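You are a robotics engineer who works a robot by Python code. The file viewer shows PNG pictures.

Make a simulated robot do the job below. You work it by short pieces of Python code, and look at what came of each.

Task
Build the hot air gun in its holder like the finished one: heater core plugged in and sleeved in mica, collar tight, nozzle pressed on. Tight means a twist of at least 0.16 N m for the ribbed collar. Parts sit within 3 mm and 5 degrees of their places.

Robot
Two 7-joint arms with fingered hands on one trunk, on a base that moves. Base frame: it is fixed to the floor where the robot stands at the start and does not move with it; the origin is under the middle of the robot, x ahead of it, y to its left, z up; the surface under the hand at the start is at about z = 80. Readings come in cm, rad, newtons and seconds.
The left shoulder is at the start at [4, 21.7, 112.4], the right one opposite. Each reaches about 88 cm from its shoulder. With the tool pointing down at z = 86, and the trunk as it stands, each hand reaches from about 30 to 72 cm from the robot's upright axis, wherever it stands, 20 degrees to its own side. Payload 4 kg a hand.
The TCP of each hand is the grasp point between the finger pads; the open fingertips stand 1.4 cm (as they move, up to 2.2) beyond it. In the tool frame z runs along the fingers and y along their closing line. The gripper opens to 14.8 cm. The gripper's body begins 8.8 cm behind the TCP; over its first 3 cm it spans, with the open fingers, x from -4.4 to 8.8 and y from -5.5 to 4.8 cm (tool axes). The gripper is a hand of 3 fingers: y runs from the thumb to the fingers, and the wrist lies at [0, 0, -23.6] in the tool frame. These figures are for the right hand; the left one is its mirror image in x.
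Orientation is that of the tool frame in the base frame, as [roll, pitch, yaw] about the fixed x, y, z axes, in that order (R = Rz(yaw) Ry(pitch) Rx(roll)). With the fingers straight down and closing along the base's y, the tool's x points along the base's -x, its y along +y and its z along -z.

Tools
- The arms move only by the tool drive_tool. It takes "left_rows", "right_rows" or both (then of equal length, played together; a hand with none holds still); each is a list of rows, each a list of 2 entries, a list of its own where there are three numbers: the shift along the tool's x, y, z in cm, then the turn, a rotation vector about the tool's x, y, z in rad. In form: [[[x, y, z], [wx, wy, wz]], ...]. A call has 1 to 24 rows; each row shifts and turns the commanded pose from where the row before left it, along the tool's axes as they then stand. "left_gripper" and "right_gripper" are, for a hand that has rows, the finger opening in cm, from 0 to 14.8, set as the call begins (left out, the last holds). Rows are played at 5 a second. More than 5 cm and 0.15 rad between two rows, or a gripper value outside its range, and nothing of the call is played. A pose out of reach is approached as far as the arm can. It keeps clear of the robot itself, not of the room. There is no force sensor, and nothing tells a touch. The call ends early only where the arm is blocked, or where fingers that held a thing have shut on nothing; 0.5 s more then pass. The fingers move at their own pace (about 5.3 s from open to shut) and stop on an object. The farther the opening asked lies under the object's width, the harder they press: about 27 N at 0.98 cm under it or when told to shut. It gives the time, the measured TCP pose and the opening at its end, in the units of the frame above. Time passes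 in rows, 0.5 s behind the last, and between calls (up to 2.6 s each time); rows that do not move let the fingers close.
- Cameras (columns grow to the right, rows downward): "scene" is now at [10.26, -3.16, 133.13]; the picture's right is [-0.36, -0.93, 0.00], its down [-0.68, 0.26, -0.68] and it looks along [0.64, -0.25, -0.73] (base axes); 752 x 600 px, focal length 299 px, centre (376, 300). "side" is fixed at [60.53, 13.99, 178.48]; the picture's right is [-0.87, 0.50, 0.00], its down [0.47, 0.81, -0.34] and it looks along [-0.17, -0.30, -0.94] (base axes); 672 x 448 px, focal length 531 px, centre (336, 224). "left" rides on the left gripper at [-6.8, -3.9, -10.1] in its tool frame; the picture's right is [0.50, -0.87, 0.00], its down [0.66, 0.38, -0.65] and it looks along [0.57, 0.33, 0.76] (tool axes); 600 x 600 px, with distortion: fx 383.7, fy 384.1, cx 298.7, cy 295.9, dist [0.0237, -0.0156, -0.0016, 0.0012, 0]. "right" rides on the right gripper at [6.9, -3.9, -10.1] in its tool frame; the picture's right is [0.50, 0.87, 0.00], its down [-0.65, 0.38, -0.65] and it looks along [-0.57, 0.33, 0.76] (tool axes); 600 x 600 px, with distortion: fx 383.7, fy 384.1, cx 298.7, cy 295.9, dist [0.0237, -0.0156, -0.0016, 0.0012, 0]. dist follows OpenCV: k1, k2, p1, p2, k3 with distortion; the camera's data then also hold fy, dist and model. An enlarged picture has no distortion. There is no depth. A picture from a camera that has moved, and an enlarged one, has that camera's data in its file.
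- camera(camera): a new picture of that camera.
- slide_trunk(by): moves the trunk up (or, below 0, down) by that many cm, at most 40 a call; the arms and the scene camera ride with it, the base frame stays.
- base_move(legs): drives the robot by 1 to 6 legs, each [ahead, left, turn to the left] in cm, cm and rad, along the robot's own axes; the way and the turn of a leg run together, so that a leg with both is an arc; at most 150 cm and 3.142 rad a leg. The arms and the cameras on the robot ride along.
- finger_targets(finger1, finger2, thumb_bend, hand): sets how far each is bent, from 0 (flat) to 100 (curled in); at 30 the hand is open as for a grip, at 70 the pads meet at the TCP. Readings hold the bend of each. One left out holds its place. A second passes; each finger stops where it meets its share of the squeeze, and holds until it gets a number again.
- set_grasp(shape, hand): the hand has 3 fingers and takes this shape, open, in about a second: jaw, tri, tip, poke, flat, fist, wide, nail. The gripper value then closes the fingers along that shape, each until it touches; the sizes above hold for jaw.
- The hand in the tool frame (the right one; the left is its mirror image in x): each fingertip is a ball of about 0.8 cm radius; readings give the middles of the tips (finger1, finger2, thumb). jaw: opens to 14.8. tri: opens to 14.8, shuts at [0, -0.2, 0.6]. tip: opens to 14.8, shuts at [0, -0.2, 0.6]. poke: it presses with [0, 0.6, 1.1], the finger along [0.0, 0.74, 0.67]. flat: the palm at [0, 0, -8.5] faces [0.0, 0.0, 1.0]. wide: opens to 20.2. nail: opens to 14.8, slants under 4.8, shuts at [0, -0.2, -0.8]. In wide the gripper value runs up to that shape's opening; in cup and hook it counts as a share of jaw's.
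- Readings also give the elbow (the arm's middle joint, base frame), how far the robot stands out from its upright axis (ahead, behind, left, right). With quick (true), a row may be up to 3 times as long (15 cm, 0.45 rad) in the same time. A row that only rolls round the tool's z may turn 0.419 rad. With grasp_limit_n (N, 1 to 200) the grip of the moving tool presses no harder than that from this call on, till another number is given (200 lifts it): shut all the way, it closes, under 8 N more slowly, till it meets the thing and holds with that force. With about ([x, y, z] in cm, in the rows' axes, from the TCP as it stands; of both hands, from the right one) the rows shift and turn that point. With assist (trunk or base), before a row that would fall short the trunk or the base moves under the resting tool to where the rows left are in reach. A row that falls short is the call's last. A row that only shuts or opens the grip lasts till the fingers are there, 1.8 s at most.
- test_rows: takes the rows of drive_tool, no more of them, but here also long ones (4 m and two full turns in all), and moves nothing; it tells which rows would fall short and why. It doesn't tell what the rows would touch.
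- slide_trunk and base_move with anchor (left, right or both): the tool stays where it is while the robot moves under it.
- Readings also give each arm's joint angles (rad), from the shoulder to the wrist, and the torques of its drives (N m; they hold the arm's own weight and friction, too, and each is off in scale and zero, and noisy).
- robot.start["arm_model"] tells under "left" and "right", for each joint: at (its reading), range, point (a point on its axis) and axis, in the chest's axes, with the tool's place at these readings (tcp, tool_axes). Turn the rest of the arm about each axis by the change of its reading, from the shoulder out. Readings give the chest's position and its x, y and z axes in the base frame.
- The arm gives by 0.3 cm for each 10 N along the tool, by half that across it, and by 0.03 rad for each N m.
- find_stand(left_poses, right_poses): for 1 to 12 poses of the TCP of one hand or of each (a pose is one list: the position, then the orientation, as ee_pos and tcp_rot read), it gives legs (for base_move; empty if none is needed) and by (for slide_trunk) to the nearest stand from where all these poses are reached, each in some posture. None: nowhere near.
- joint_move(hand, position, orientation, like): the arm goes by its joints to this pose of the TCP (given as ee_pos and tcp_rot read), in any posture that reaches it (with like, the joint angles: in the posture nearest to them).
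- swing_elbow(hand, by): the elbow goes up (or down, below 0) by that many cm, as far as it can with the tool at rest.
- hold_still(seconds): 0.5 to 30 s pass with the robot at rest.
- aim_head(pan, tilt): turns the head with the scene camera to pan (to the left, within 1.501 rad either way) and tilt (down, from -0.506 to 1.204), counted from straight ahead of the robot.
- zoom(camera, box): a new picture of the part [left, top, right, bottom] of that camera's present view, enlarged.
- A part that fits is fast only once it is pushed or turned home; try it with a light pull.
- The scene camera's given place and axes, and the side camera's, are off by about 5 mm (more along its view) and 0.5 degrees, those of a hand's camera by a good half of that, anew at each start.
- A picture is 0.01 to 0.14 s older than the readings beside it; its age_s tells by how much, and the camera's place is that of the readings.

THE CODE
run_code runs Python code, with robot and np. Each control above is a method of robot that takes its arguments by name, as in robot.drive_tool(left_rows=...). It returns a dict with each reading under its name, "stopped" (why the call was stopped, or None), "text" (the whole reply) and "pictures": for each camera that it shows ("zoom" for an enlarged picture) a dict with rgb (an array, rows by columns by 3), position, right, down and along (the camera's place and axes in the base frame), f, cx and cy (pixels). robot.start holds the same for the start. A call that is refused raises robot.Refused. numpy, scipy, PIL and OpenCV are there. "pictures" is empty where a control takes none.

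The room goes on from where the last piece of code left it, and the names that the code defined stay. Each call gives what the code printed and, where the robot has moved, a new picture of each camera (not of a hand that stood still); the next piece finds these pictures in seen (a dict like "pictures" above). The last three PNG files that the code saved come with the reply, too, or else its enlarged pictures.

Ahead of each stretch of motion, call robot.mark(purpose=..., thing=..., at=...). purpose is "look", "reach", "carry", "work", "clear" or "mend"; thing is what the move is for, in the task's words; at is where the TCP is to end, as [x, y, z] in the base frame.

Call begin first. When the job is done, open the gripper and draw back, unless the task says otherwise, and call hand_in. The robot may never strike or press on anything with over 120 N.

Request:
begin()

```text
The code runs in /workdir/runs/start0.
clock: 0.0
left_ee_pos: [45.28, 0.88, 108.57]
left_tcp_rot: [3.139, 0.0, 3.14]
left_gripper_width: 14.78
left_shape: jaw
left_bend: [30.0, 30.0, 30.0]
left_fingertips: [[-7.08, 4.08, 0.58], [7.16, 4.16, 0.53], [-0.07, -8.18, 0.56]]
left_joint angles: [2.053, 0.241, -1.606, 1.587, -1.775, 2.014, -0.887]
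left_joint torques: [14.38, -0.77, 7.98, -4.32, 0.36, -0.07, -0.1]
left_elbow: [36.05, 27.32, 128.91]
right_ee_pos: [42.63, -30.29, 114.64]
right_tcp_rot: [3.139, -0.003, -3.14]
right_gripper_width: 14.81
right_shape: jaw
right_bend: [30.0, 30.0, 30.0]
right_fingertips: [[7.16, 4.08, 0.59], [-7.06, 4.1, 0.6], [-0.06, -8.22, 0.54]]
right_joint angles: [2.169, 0.899, -1.567, 1.724, -2.154, 2.576, 1.445]
right_joint torques: [15.94, -5.24, 7.84, -1.74, -0.01, -0.04, 0.02]
right_elbow: [24.64, -48.42, 126.68]
trunk travel left (down, up): [-29.4, 21.2]
robot x, y, heading: [0.13, 0.1, 0.001]
stands out: [54.7, 27.6, 33.2, 55.3]
chest position: [0.44, -0.17, 112.24]
chest axes: [[1.0, 0.0, -0.0044], [0.0, 1.0, 0.0013], [0.0044, -0.0013, 1.0]]
head pan, tilt: [-0.37, 0.815]
at 0 s; pictures: scene, right, left, side
```

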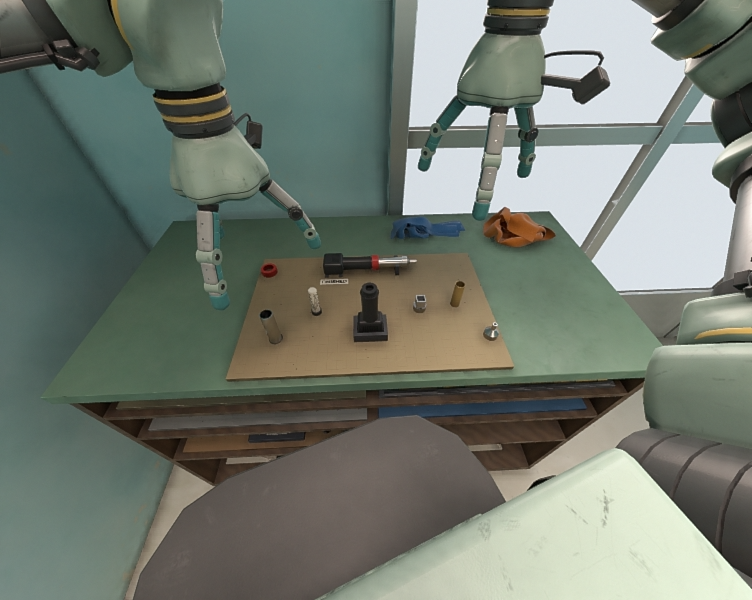

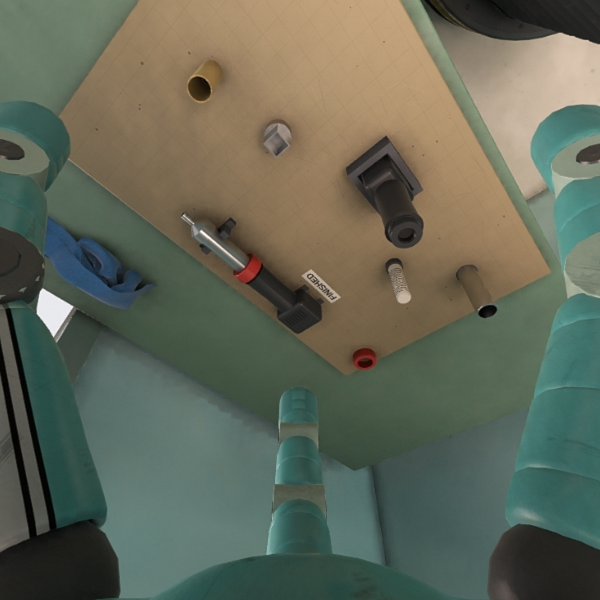

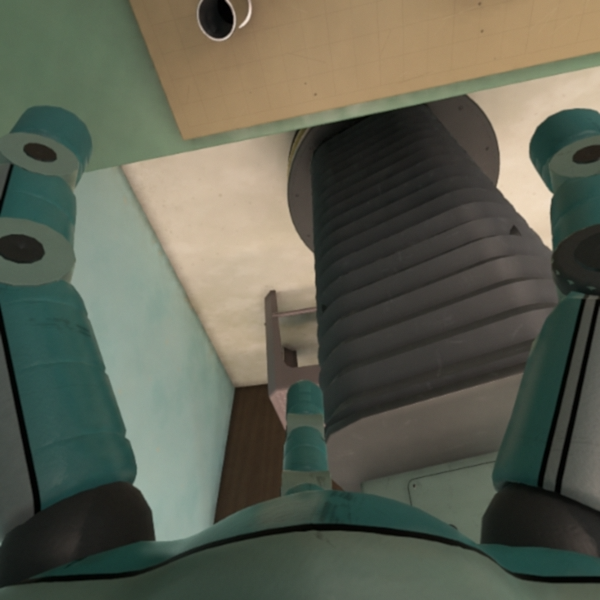

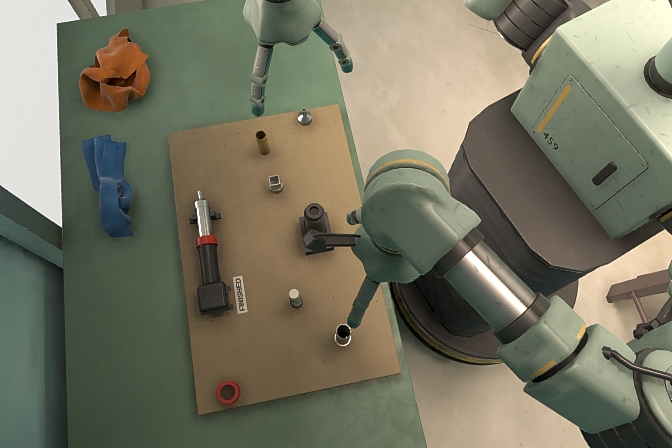

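```python
from PIL import Image
import pickle, os
print(robot.start.keys())
print(robot.start['arm_model'])
for k,p in robot.start['pictures'].items():
    print(k,{a:b for a,b in p.items() if a!='rgb'})
def zz(cam,box,name=None):
    r=robot.zoom(camera=cam,box=box)
    p=r['pictures']['zoom']
    if name: Image.fromarray(p['rgb']).save(name+'.png')
    return p
Z={}
Z['a']=zz('scene',[240,230,520,400],'a')
Z['b']=zz('scene',[315,235,430,300],'b')
Z['c']=zz('scene',[325,265,415,355],'c')
print({a:b for a,b in Z['a'].items() if a!='rgb'}, Z['a']['rgb'].shape)
```

```text
dict_keys(['stopped', 'text', 'clock', 'left_ee_pos', 'left_tcp_rot', 'left_gripper_width', 'left_shape', 'left_bend', 'left_fingertips', 'left_joint angles', 'left_joint torques', 'left_elbow', 'right_ee_pos', 'right_tcp_rot', 'right_gripper_width', 'right_shape', 'right_bend', 'right_fingertips', 'right_joint angles', 'right_joint torques', 'right_elbow', 'trunk travel left (down, up)', 'robot x, y, heading', 'stands out', 'chest position', 'chest axes', 'head pan, tilt', 'pictures', 'arm_model'])
{'left': {'at': [2.05181, 0.24138, -1.60623, 1.58633, -1.77535, 2.01394, -0.88645], 'range': [[-1.15192, 2.96706], [-0.40143, 2.56563], [-2.56563, 2.56563], [0.03491, 2.51327], [-2.86234, 2.86234], [-2.86234, 2.86234], [-3.00197, 3.00197]], 'point': [[3.51, 14.79, 0.08], [3.51, 21.81, 0.07], [12.92, 24.43, 5.03], [35.57, 27.64, 16.85], [40.06, 19.66, 18.87], [44.12, 1.26, 20.28], [44.16, 1.25, 14.78]], 'axis': [[0.0, -1.0, 0.0013], [-0.4665, 0.0012, 0.8845], [-0.8589, -0.2396, -0.4527], [0.4587, 0.0332, -0.888], [-0.2145, 0.9739, -0.0743], [0.5431, 0.6717, 0.5039], [-0.0083, 0.0013, 1.0]], 'slides': [False, False, False, False, False, False, False], 'tcp': [44.31, 1.23, -3.29], 'tool_axes': [[-1.0, -0.0002,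 -0.0083], [-0.0002, 1.0, -0.0012], [0.0083, -0.0013, -1.0]]}, 'right': {'at': [2.1691, 0.8985, -1.56748, 1.72369, -2.15304, 2.57628, 1.44531], 'range': [[-1.15192, 2.96706], [-0.40143, 2.56563], [-2.56563, 2.56563], [0.03491, 2.51327], [-2.86234, 2.86234], [-2.86234, 2.86234], [-3.00197, 3.00197]], 'point': [[3.51, -14.49, 0.12], [3.51, -21.51, 0.13], [9.13, -30.07, 4.01], [24.18, -48.19, 14.4], [30.95, -43.69, 19.09], [41.47, -29.81, 26.38], [41.52, -29.82, 20.88]], 'axis': [[0.0, -1.0, 0.0013], [0.5668, -0.0011, -0.8238], [0.5131, -0.7819, 0.3541], [-0.569, -0.001, 0.8224], [0.5571, 0.7351, 0.3863], [0.1121, 0.8584, -0.5005], [0.0076, -0.0014, -1.0]], 'slides': [False, False, False, False, False, False, False], 'tcp': [41.65, -29.84, 2.82], 'tool_axes': [[-1.0, -0.0001, -0.0076], [-0.0001, 1.0, -0.0014], [0.0076, -0.0014, -1.0]]}}
scene {'position': array([ 10.26,  -3.16, 133.13]), 'right': array([-3.616e-01, -9.323e-01,  3.000e-04]), 'down': array([-0.6815,  0.2641, -0.6825]), 'along': array([ 0.6362, -0.247 , -0.7309]), 'f': 298.7, 'cx': 376.0, 'cy': 300.0, 'age_s': 0.04}
right {'position': array([ 35.84, -34.11, 124.71]), 'right': array([-0.5017,  0.8651,  0.0023]), 'down': array([0.6562, 0.3789, 0.6525]), 'along': array([ 0.5636,  0.3289, -0.7577]), 'f': 383.7, 'cx': 298.7, 'cy': 295.9, 'fy': 384.1, 'dist': array([ 0.0237, -0.0156, -0.0016,  0.0012,  0.    ]), 'model': 'radial', 'age_s': 0.031}
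left {'position': array([ 52.  ,  -3.09, 118.67]), 'right': array([-0.499 , -0.8666, -0.0011]), 'down': array([-0.6549,  0.3763,  0.6553]), 'along': array([-0.5675,  0.3278, -0.7554]), 'f': 383.7, 'cx': 298.7, 'cy': 295.9, 'fy': 384.1, 'dist': array([ 0.0237, -0.0156, -0.0016,  0.0012,  0.    ]), 'model': 'radial', 'age_s': 0.035}
side {'position': array([ 60.53,  13.99, 178.48]), 'right': array([-0.8654,  0.5011,  0.    ]), 'down': array([ 0.471 ,  0.8133, -0.3417]), 'along': array([-0.1712, -0.2957, -0.9398]), 'f': 531.2, 'cx': 336.0, 'cy': 224.0, 'age_s': 0.064}
{'position': array([ 10.26,  -3.16, 133.13]), 'right': array([-3.616e-01, -9.323e-01,  3.000e-04]), 'down': array([-0.6815,  0.2641, -0.6825]), 'along': array([ 0.6362, -0.247 , -0.7309]), 'f': 802.1, 'cx': 365.3, 'cy': 259.7, 'age_s': 0.04} (600, 752, 3)
at 0 s; pictures: a.png, b.png, c.png
```

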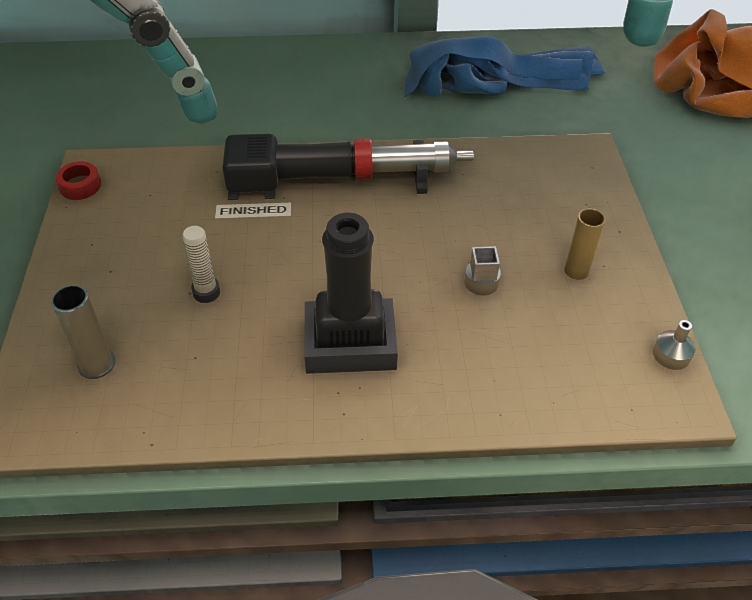

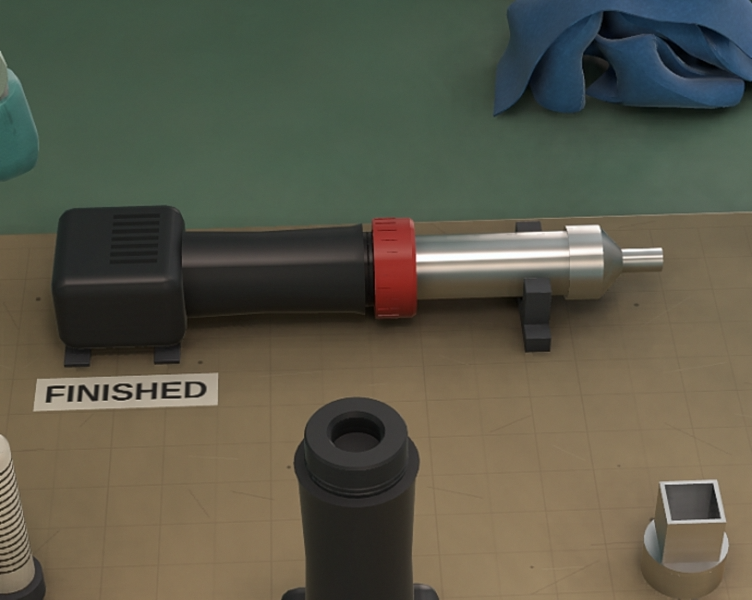

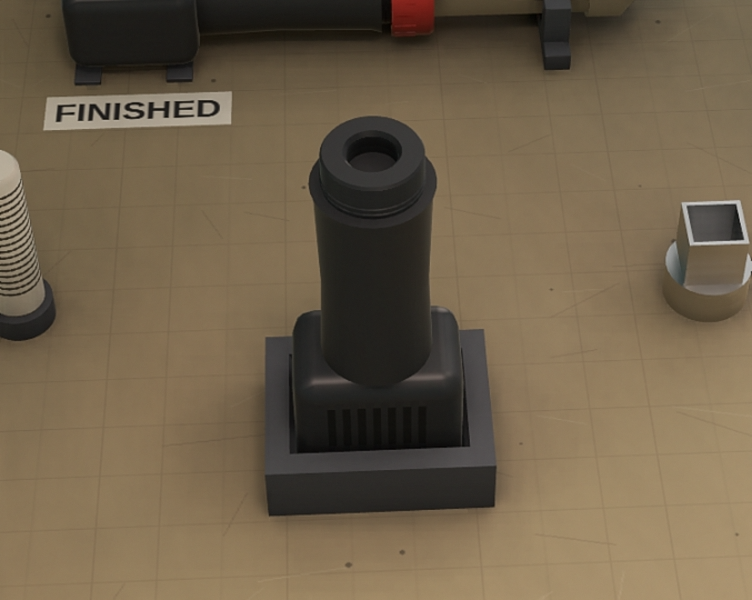

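```python
def montage(ps,name,cols=3,sz=(500,400)):
    rows=(len(ps)+cols-1)//cols
    M=Image.new('RGB',(cols*sz[0],rows*sz[1]))
    for i,p in enumerate(ps):
        M.paste(Image.fromarray(p['rgb']).resize(sz,Image.LANCZOS),((i%cols)*sz[0],(i//cols)*sz[1]))
    M.save(name+'.png')
def zc(cam,c,w,name=None):
    ar={'scene':600/752,'side':448/672,'left':1,'right':1}[cam]
    return zz(cam,[c[0]-w/2,c[1]-w*ar/2,c[0]+w/2,c[1]+w*ar/2],name)
Z['s_core']=zc('scene',(315,301),60,'a')
Z['s_tube']=zc('scene',(271,326),60,'b')
Z['s_collar']=zc('scene',(269,270),60,'c')
for k in ['s_core','s_tube','s_collar']: print({a:b for a,b in Z[k].items() if a in('f','cx','cy')})
```

```text
{'f': 3743.3, 'cx': 1140.5, 'cy': 287.5}
{'f': 3743.3, 'cx': 1692.0, 'cy': -25.9}
{'f': 3743.3, 'cx': 1717.1, 'cy': 676.0}
at 0 s; pictures: a.png, b.png, c.png
```

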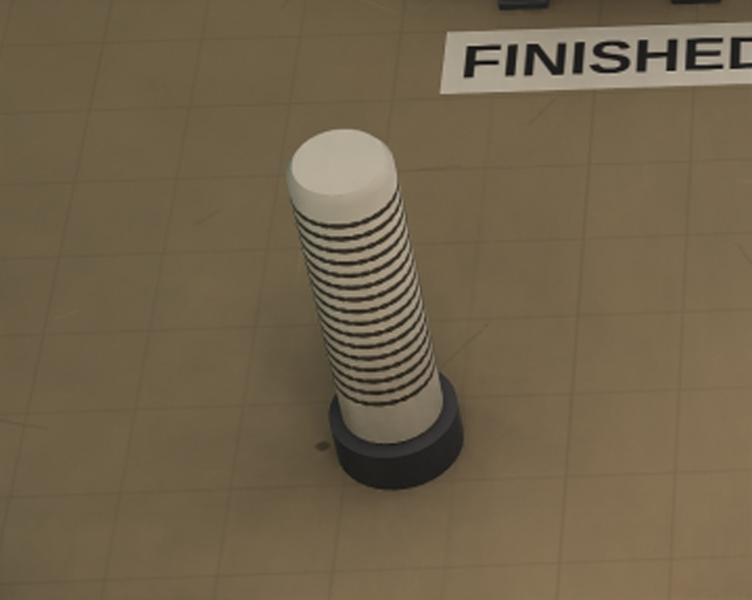

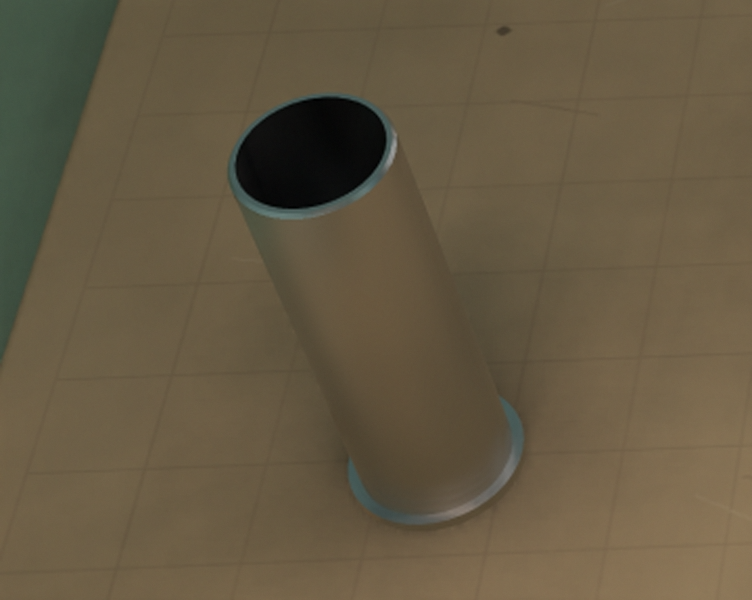

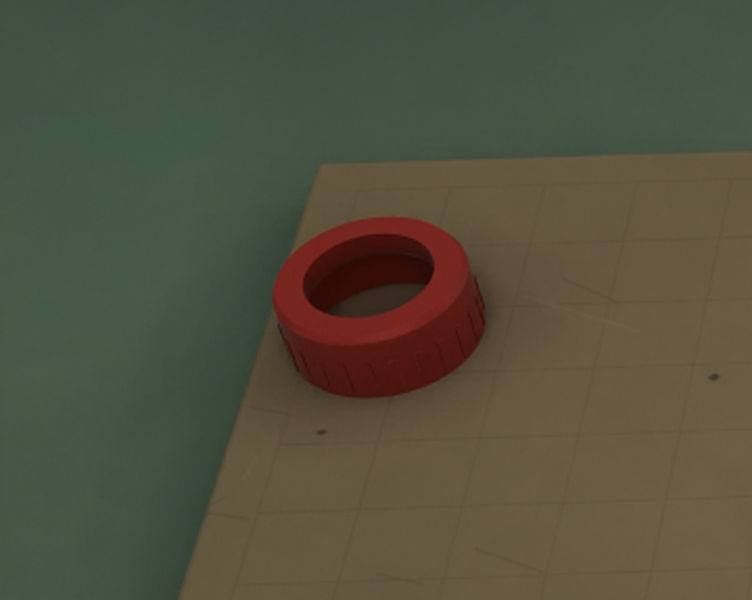

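```python
Z['s_mica']=zc('scene',(457,294),60,'a')
Z['s_noz']=zc('scene',(491,332),60,'b')
Z['s_top']=zc('scene',(370,295),60,'c')
for k in ['s_mica','s_noz','s_top']: print({a:b for a,b in Z[k].items() if a in('f','cx','cy')})
```

```text
{'f': 3743.3, 'cx': -639.2, 'cy': 375.2}
{'f': 3743.3, 'cx': -1065.3, 'cy': -101.1}
{'f': 3743.3, 'cx': 451.2, 'cy': 362.7}
at 0 s; pictures: a.png, b.png, c.png
```

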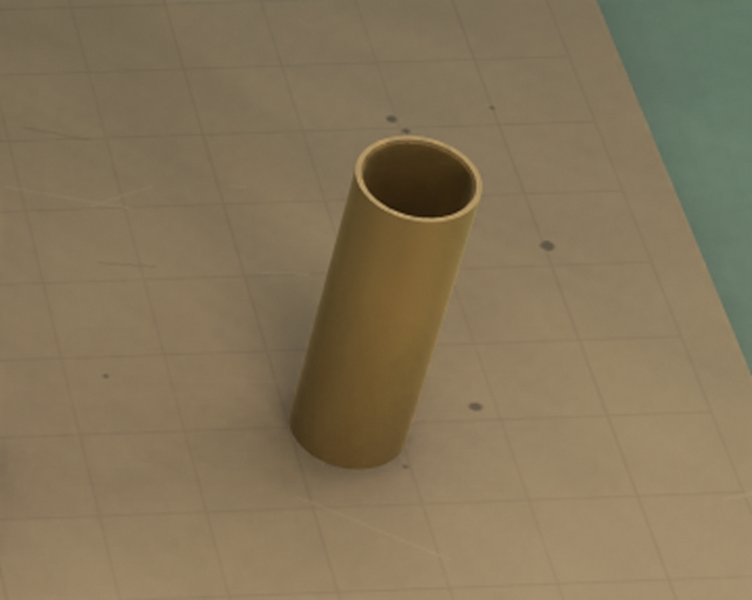

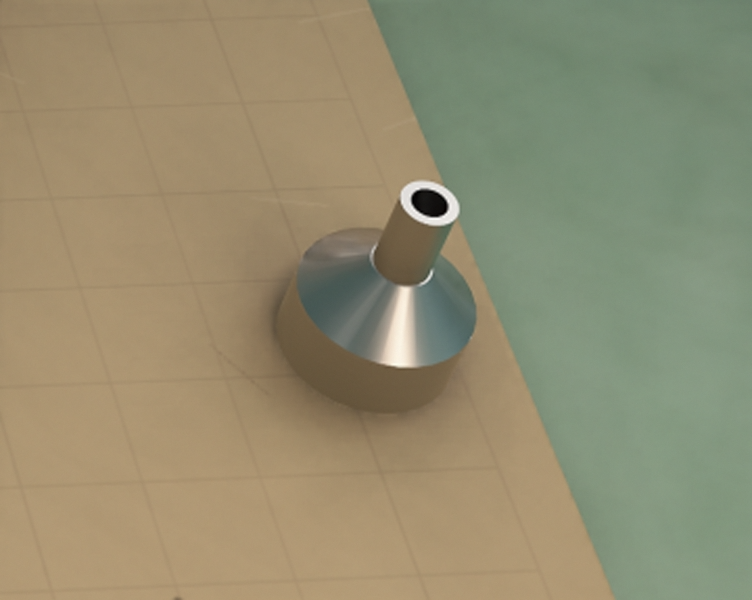

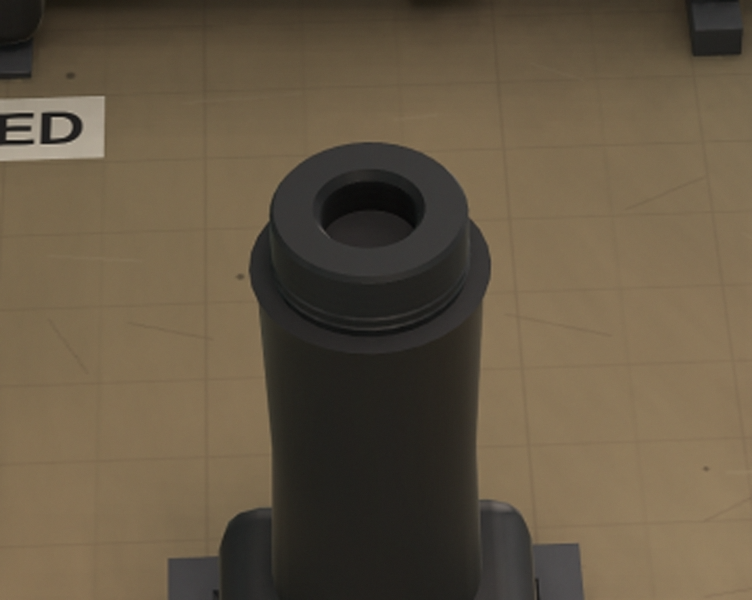

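```python
Z['r_top']=zc('right',(395,215),100,'a')
Z['r_core']=zc('right',(398,281),70,'b')
Z['r_fin']=zc('right',(250,270),170,'c')
for k in ['r_top','r_core','r_fin']: print({a:b for a,b in Z[k].items() if a in('f','cx','cy')})
```

```text
{'f': 2313.2, 'cx': -277.8, 'cy': 784.4}
{'f': 3299.6, 'cx': -551.0, 'cy': 427.5}
{'f': 1356.0, 'cx': 471.7, 'cy': 390.6}
at 0 s; pictures: a.png, b.png, c.png
```

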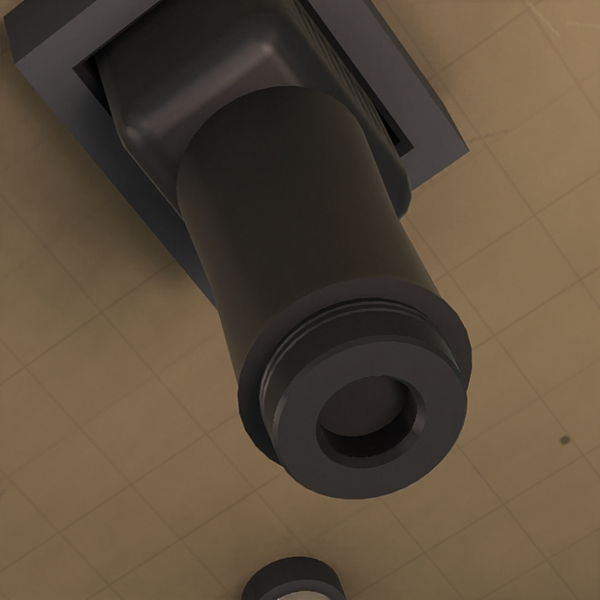

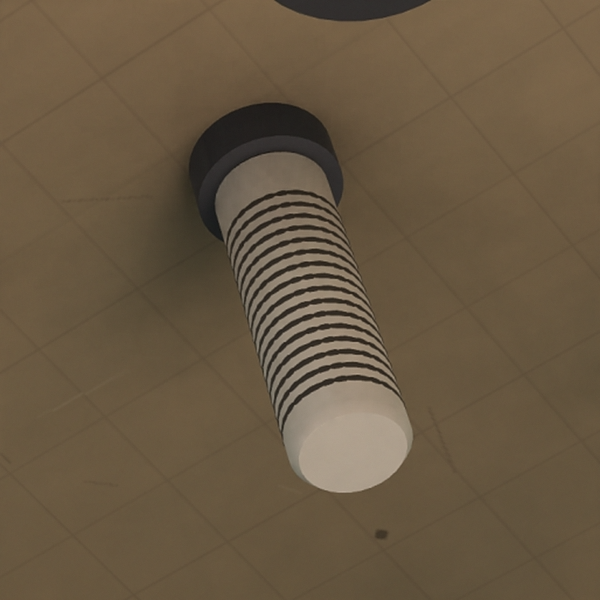

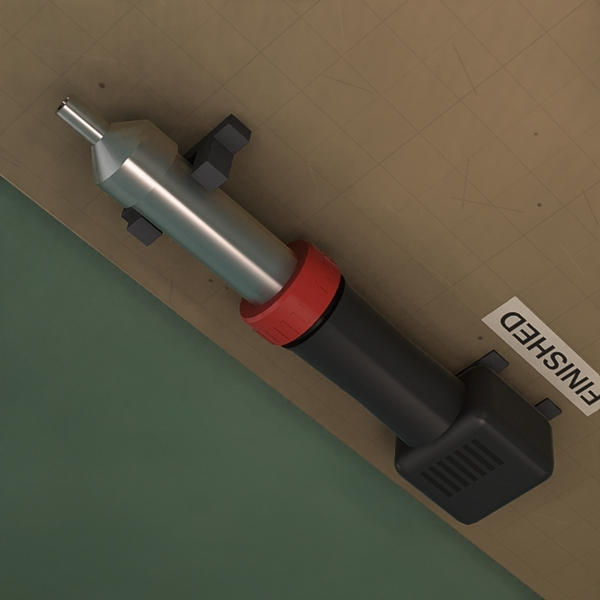

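```python
Z['d_all']=zz('side',[160,90,410,257],'a')
Z['d_all2']=zz('side',[160,255,410,422],'b')
Z['d_fin']=zc('side',(206,225),120,'c')
for k in ['d_all','d_all2','d_fin']: print({a:b for a,b in Z[k].items() if a in('f','cx','cy')})
```

```text
{'f': 1424.9, 'cx': 472.8, 'cy': 359.5}
{'f': 1424.9, 'cx': 472.8, 'cy': -83.2}
{'f': 2974.5, 'cx': 1064.0, 'cy': 218.4}
at 0 s; pictures: a.png, b.png, c.png
```

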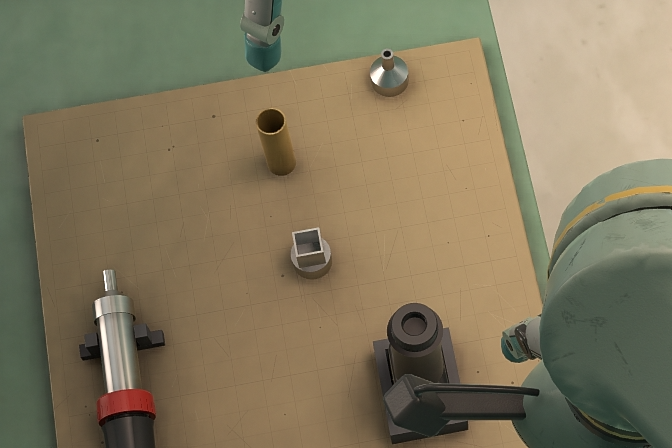

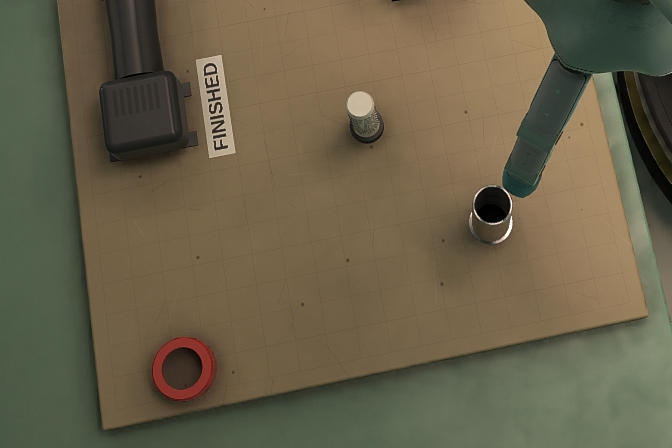

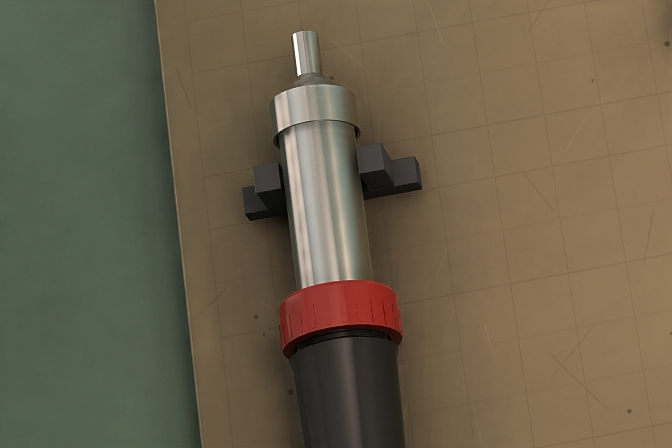

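```python
Z['r_tube']=zc('right',(477,291),80,'a')
Z['r_collar']=zc('right',(364,359),60,'b')
Z['r_mica']=zc('right',(204,81),70,'c')
for k in ['r_tube','r_collar','r_mica']: print({a:b for a,b in Z[k].items() if a in('f','cx','cy')})
```

```text
{'f': 2890.9, 'cx': -1034.6, 'cy': 335.8}
{'f': 3842.8, 'cx': -352.8, 'cy': -330.7}
{'f': 3307.3, 'cx': 1111.3, 'cy': 2133.2}
at 0 s; pictures: a.png, b.png, c.png
```

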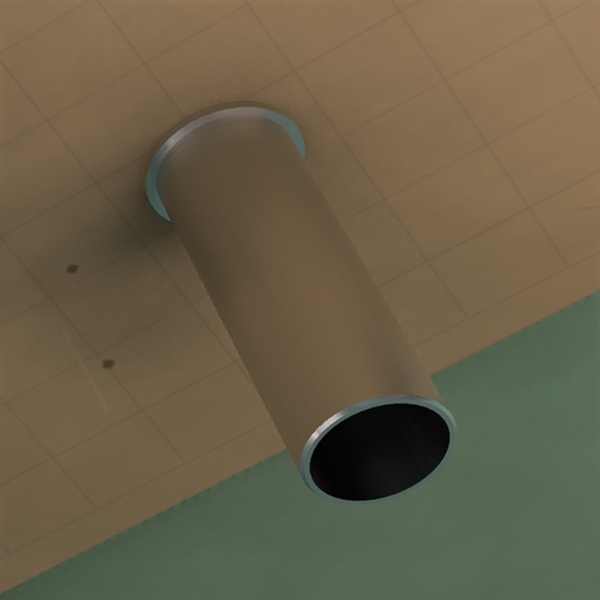

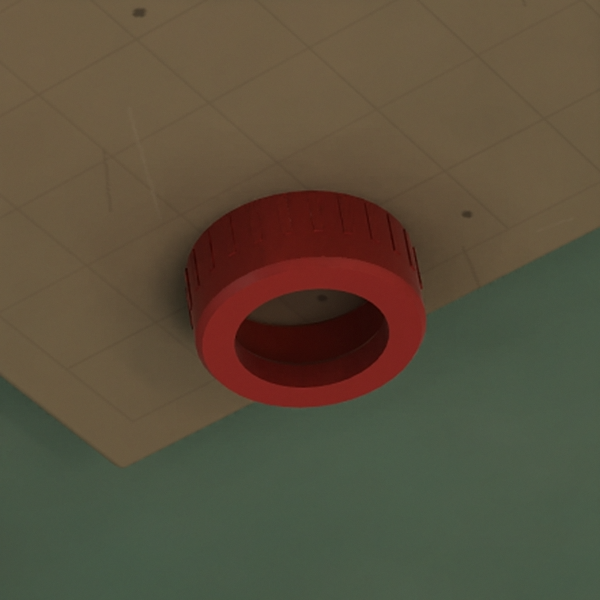

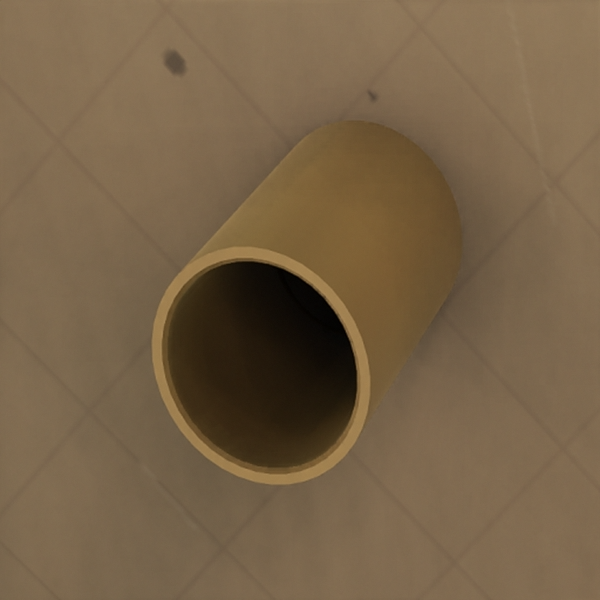

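```python
import cv2
from scipy.spatial.transform import Rotation as Rot
from scipy.optimize import least_squares
def ray(p,uv):
    if 'dist' in p:
        K=np.array([[p['f'],0,p['cx']],[0,p.get('fy',p['f']),p['cy']],[0,0,1.]])
        x,y=cv2.undistortPoints(np.array([[uv]],float),K,np.array(p['dist']))[0,0]
    else:
        x=(uv[0]-p['cx'])/p['f']; y=(uv[1]-p['cy'])/p['f']
    d=x*p['right']+y*p['down']+p['along']
    return np.array(p['position'],float),d/np.linalg.norm(d)
def proj(p,X):
    X=np.atleast_2d(X)-p['position']
    x=X@p['right']/(X@p['along']); y=X@p['down']/(X@p['along'])
    if 'dist' in p:
        k1,k2,p1,p2,k3=p['dist']; r2=x*x+y*y; s=1+k1*r2+k2*r2*r2
        x,y=x*s+2*p1*x*y+p2*(r2+2*x*x), y*s+p1*(r2+2*y*y)+2*p2*x*y
    return np.c_[x*p['f']+p['cx'],y*p.get('fy',p['f'])+p['cy']]
def tri(obs):
    A=np.zeros((3,3));b=np.zeros(3);rs=[]
    for p,uv in obs:
        o,d=ray(p,uv);M=np.eye(3)-np.outer(d,d);A+=M;b+=M@o;rs.append((o,M))
    X=np.linalg.solve(A,b)
    return X,[round(float(np.linalg.norm(M@(X-o))),2) for o,M in rs]
def onz(p,uv,z):
    o,d=ray(p,uv);return o+d*(z-o[2])/d[2]
np.set_printoptions(precision=3,suppress=True,linewidth=160)
O={'core':[('s_core',(342,162)),('r_core',(352,453)),('d_all2',(360,104))],
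'tube':[('s_tube',(312,153)),('r_tube',(380,452)),('d_all2',(492,204))],
'collar':[('s_collar',(368,276)),('r_collar',(312,338)),('d_all2',(181,368))],
'mica':[('s_mica',(419,179)),('r_mica',(261,366)),('d_all',(271,121))],
'noz':[('s_noz',(430,203)),('d_all',(387,53))],
'top':[('s_top',(369,208)),('r_top',(367,421)),('d_all',(414,324))],
'corner':[('s_collar',(321,164)),('r_collar',(123,467)),('d_all2',(104,429))],
'dot1':[('s_collar',(321.5,432)),('r_collar',(467,214)),('d_all2',(233,372))],
'dot2':[('s_collar',(714,377)),('r_collar',(139,12)),('d_all2',(198,257.5))],
}
for k,v in O.items(): print(k,*tri([(Z[a],uv) for a,uv in v]))
Z['l_tube']=zz('left',[170,0,280,110],'a')
Z['l_wide']=zz('left',[120,0,520,400],'b')
Z['r_wide']=zz('right',[100,0,560,460],'c')
```

```text
core [56.701 -6.79  88.493] [0.04, 0.11, 0.14]
tube [52.635  3.055 89.273] [0.08, 0.11, 0.17]
collar [74.557  1.357 82.729] [0.14, 0.16, 0.27]
mica [ 47.357 -37.404  87.878] [0.09, 0.16, 0.22]
noz [ 36.854 -39.752  85.244] [0.14, 0.14]
top [ 47.179 -16.246  94.557] [0.05, 0.1, 0.13]
corner [80.765  1.987 81.081] [0.13, 0.15, 0.22]
dot1 [71.995  3.026 81.157] [0.13, 0.13, 0.22]
dot2 [70.729 -4.672 81.182] [0.11, 0.14, 0.21]
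at 0 s; pictures: a.png, b.png, c.png
```

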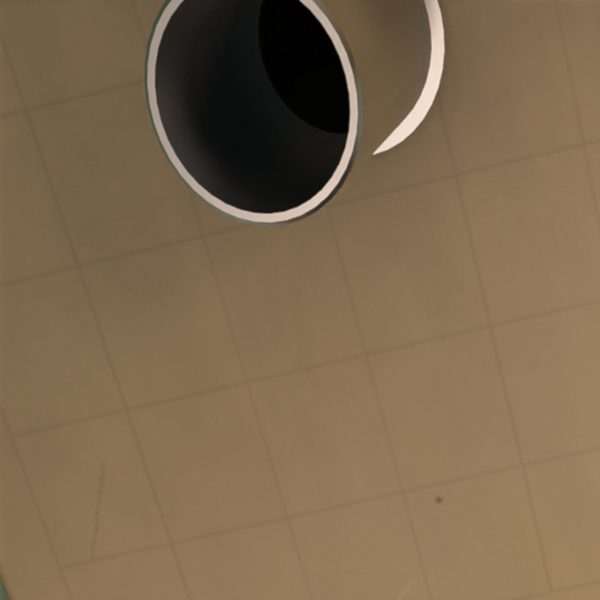

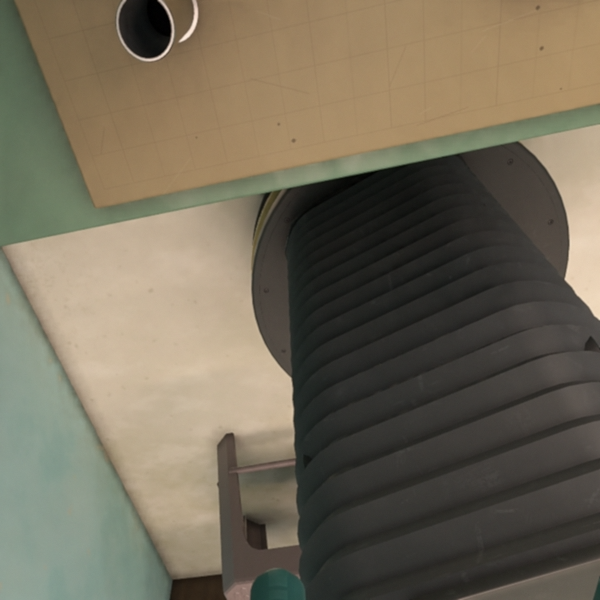

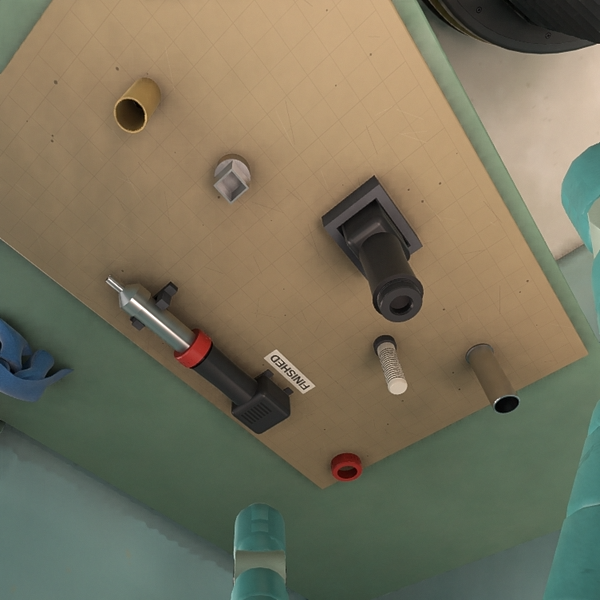

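```python
from scipy.ndimage import map_coordinates, gaussian_filter
def circ(c,r,n=90,a0=0,a1=2*np.pi,ax=None):
    t=np.linspace(a0,a1,n,endpoint=False)
    P=np.c_[r*np.cos(t),r*np.sin(t),0*t]
    if ax is not None:
        ax=np.array(ax,float);ax/=np.linalg.norm(ax)
        v=np.cross([0,0,1.],ax);s=np.linalg.norm(v)
        if s>1e-9: P=Rot.from_rotvec(v/s*np.arctan2(s,ax[2])).apply(P)
    return P+np.array(c)
def fitz(p,pts,z):
    P=np.array([onz(p,uv,z) for uv in pts])[:,:2]
    A=np.c_[2*P,np.ones(len(P))];b=(P**2).sum(1)
    s=np.linalg.lstsq(A,b,rcond=None)[0];r=np.sqrt(s[2]+s[0]**2+s[1]**2)
    return np.array([s[0],s[1],z]),r,np.abs(np.linalg.norm(P-s[:2],axis=1)-r).max()
def edgepts(p,c,r,w=6,a0=0,a1=2*np.pi,n=72,ax=None):
    im=gaussian_filter(p['rgb'].astype(float),(0.8,0.8,0))
    U=proj(p,circ(c,r,n,a0,a1,ax));U2=proj(p,circ(c,r,n,a0+1e-3,a1+1e-3,ax))
    T=U2-U;T/=np.linalg.norm(T,axis=1)[:,None];N=np.c_[T[:,1],-T[:,0]]
    s=np.arange(-w,w+.01,.25);out=[]
    H,W=im.shape[:2]
    for u,nn in zip(U,N):
        Q=u+s[:,None]*nn
        if Q.min()<1 or Q[:,0].max()>W-2 or Q[:,1].max()>H-2: continue
        v=np.stack([map_coordinates(im[:,:,k],[Q[:,1]-.5,Q[:,0]-.5],order=3,prefilter=False) for k in range(3)],1)
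        g=np.linalg.norm(np.gradient(v,axis=0),axis=1);i=np.argmax(g)
        if 0<i<len(s)-1: out.append(Q[i])
    return np.array(out)
def refine(p,c,r,ws=(8,4,3),**k):
    for w in ws:
        pts=edgepts(p,c,r,w,**k)
        for it in range(3):
            c,r,e=fitz(p,pts,c[2])
            P=np.array([onz(p,uv,c[2]) for uv in pts]);res=np.abs(np.linalg.norm(P-c,axis=1)-r)
            pts=pts[res<max(2.5*np.median(res),0.005)]
    return c,r,pts
def over(p,circs,name=None,pts=None):
    im=p['rgb'].copy()
    for cc in circs:
        c,r=cc[:2];ax=cc[2] if len(cc)>2 else None
        for u in proj(p,circ(c,r,60,ax=ax)): cv2.circle(im,(int(round((u[0]-.5)*16)),int(round((u[1]-.5)*16))),16,(0,255,0),-1,cv2.LINE_AA,4)
    if pts is not None:
        for u in proj(p,np.array(pts)): cv2.drawMarker(im,(int(round(u[0]-.5)),int(round(u[1]-.5))),(255,0,255),cv2.MARKER_CROSS,12,1)
    if name: Image.fromarray(im).save(name+'.png')
    return {'rgb':im}
specs={'core':(88.49,0.74),'tube':(89.27,1.15),'collar':(82.73,1.35),'mica':(87.88,1.1),'top':(94.56,0.82),'noz':(85.24,0.45)}
R_={};ims=[]
for k,(z,r) in specs.items():
    for a,uv in O[k]:
        c=onz(Z[a],uv,z)
        c,rr,pts=refine(Z[a],c,r,ws=(8,4,3) if a[0]!='d' else (3,2,2))
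        R_[k,a]=(c,rr,pts)
        print(k,a,c,round(rr,3),len(pts))
        if a[0]!='d': ims.append(over(Z[a],[(c,rr)]))
montage(ims[:6],'a',sz=(600,540));montage(ims[6:],'b',sz=(600,540))
```

```text
core s_core [56.698 -6.701 88.49 ] 0.784 50
core r_core [56.611 -6.713 88.49 ] 0.78 61
core d_all2 [56.792 -6.897 88.49 ] 0.826 36
tube s_tube [52.606  3.13  89.27 ] 1.124 68
tube r_tube [52.574  3.138 89.27 ] 1.119 71
tube d_all2 [52.749  2.995 89.27 ] 1.099 58
collar s_collar [74.56  1.48 82.73] 1.306 71
collar r_collar [74.401  1.407 82.73 ] 1.302 66
collar d_all2 [74.66   1.183 82.73 ] 1.301 71
mica s_mica [ 47.365 -37.306  87.88 ] 0.98 62
mica r_mica [ 47.234 -37.292  87.88 ] 1.082 71
mica d_all [ 47.471 -37.639  87.88 ] 0.958 59
top s_top [ 47.161 -16.191  94.56 ] 0.825 52
top r_top [ 47.081 -16.134  94.56 ] 0.822 59
top d_all [ 47.254 -16.334  94.56 ] 0.829 46
noz s_noz [ 36.839 -39.577  85.24 ] 0.463 65
noz d_all [ 36.84  -39.834  85.24 ] 0.261 57
at 0 s; pictures: a.png, b.png
```

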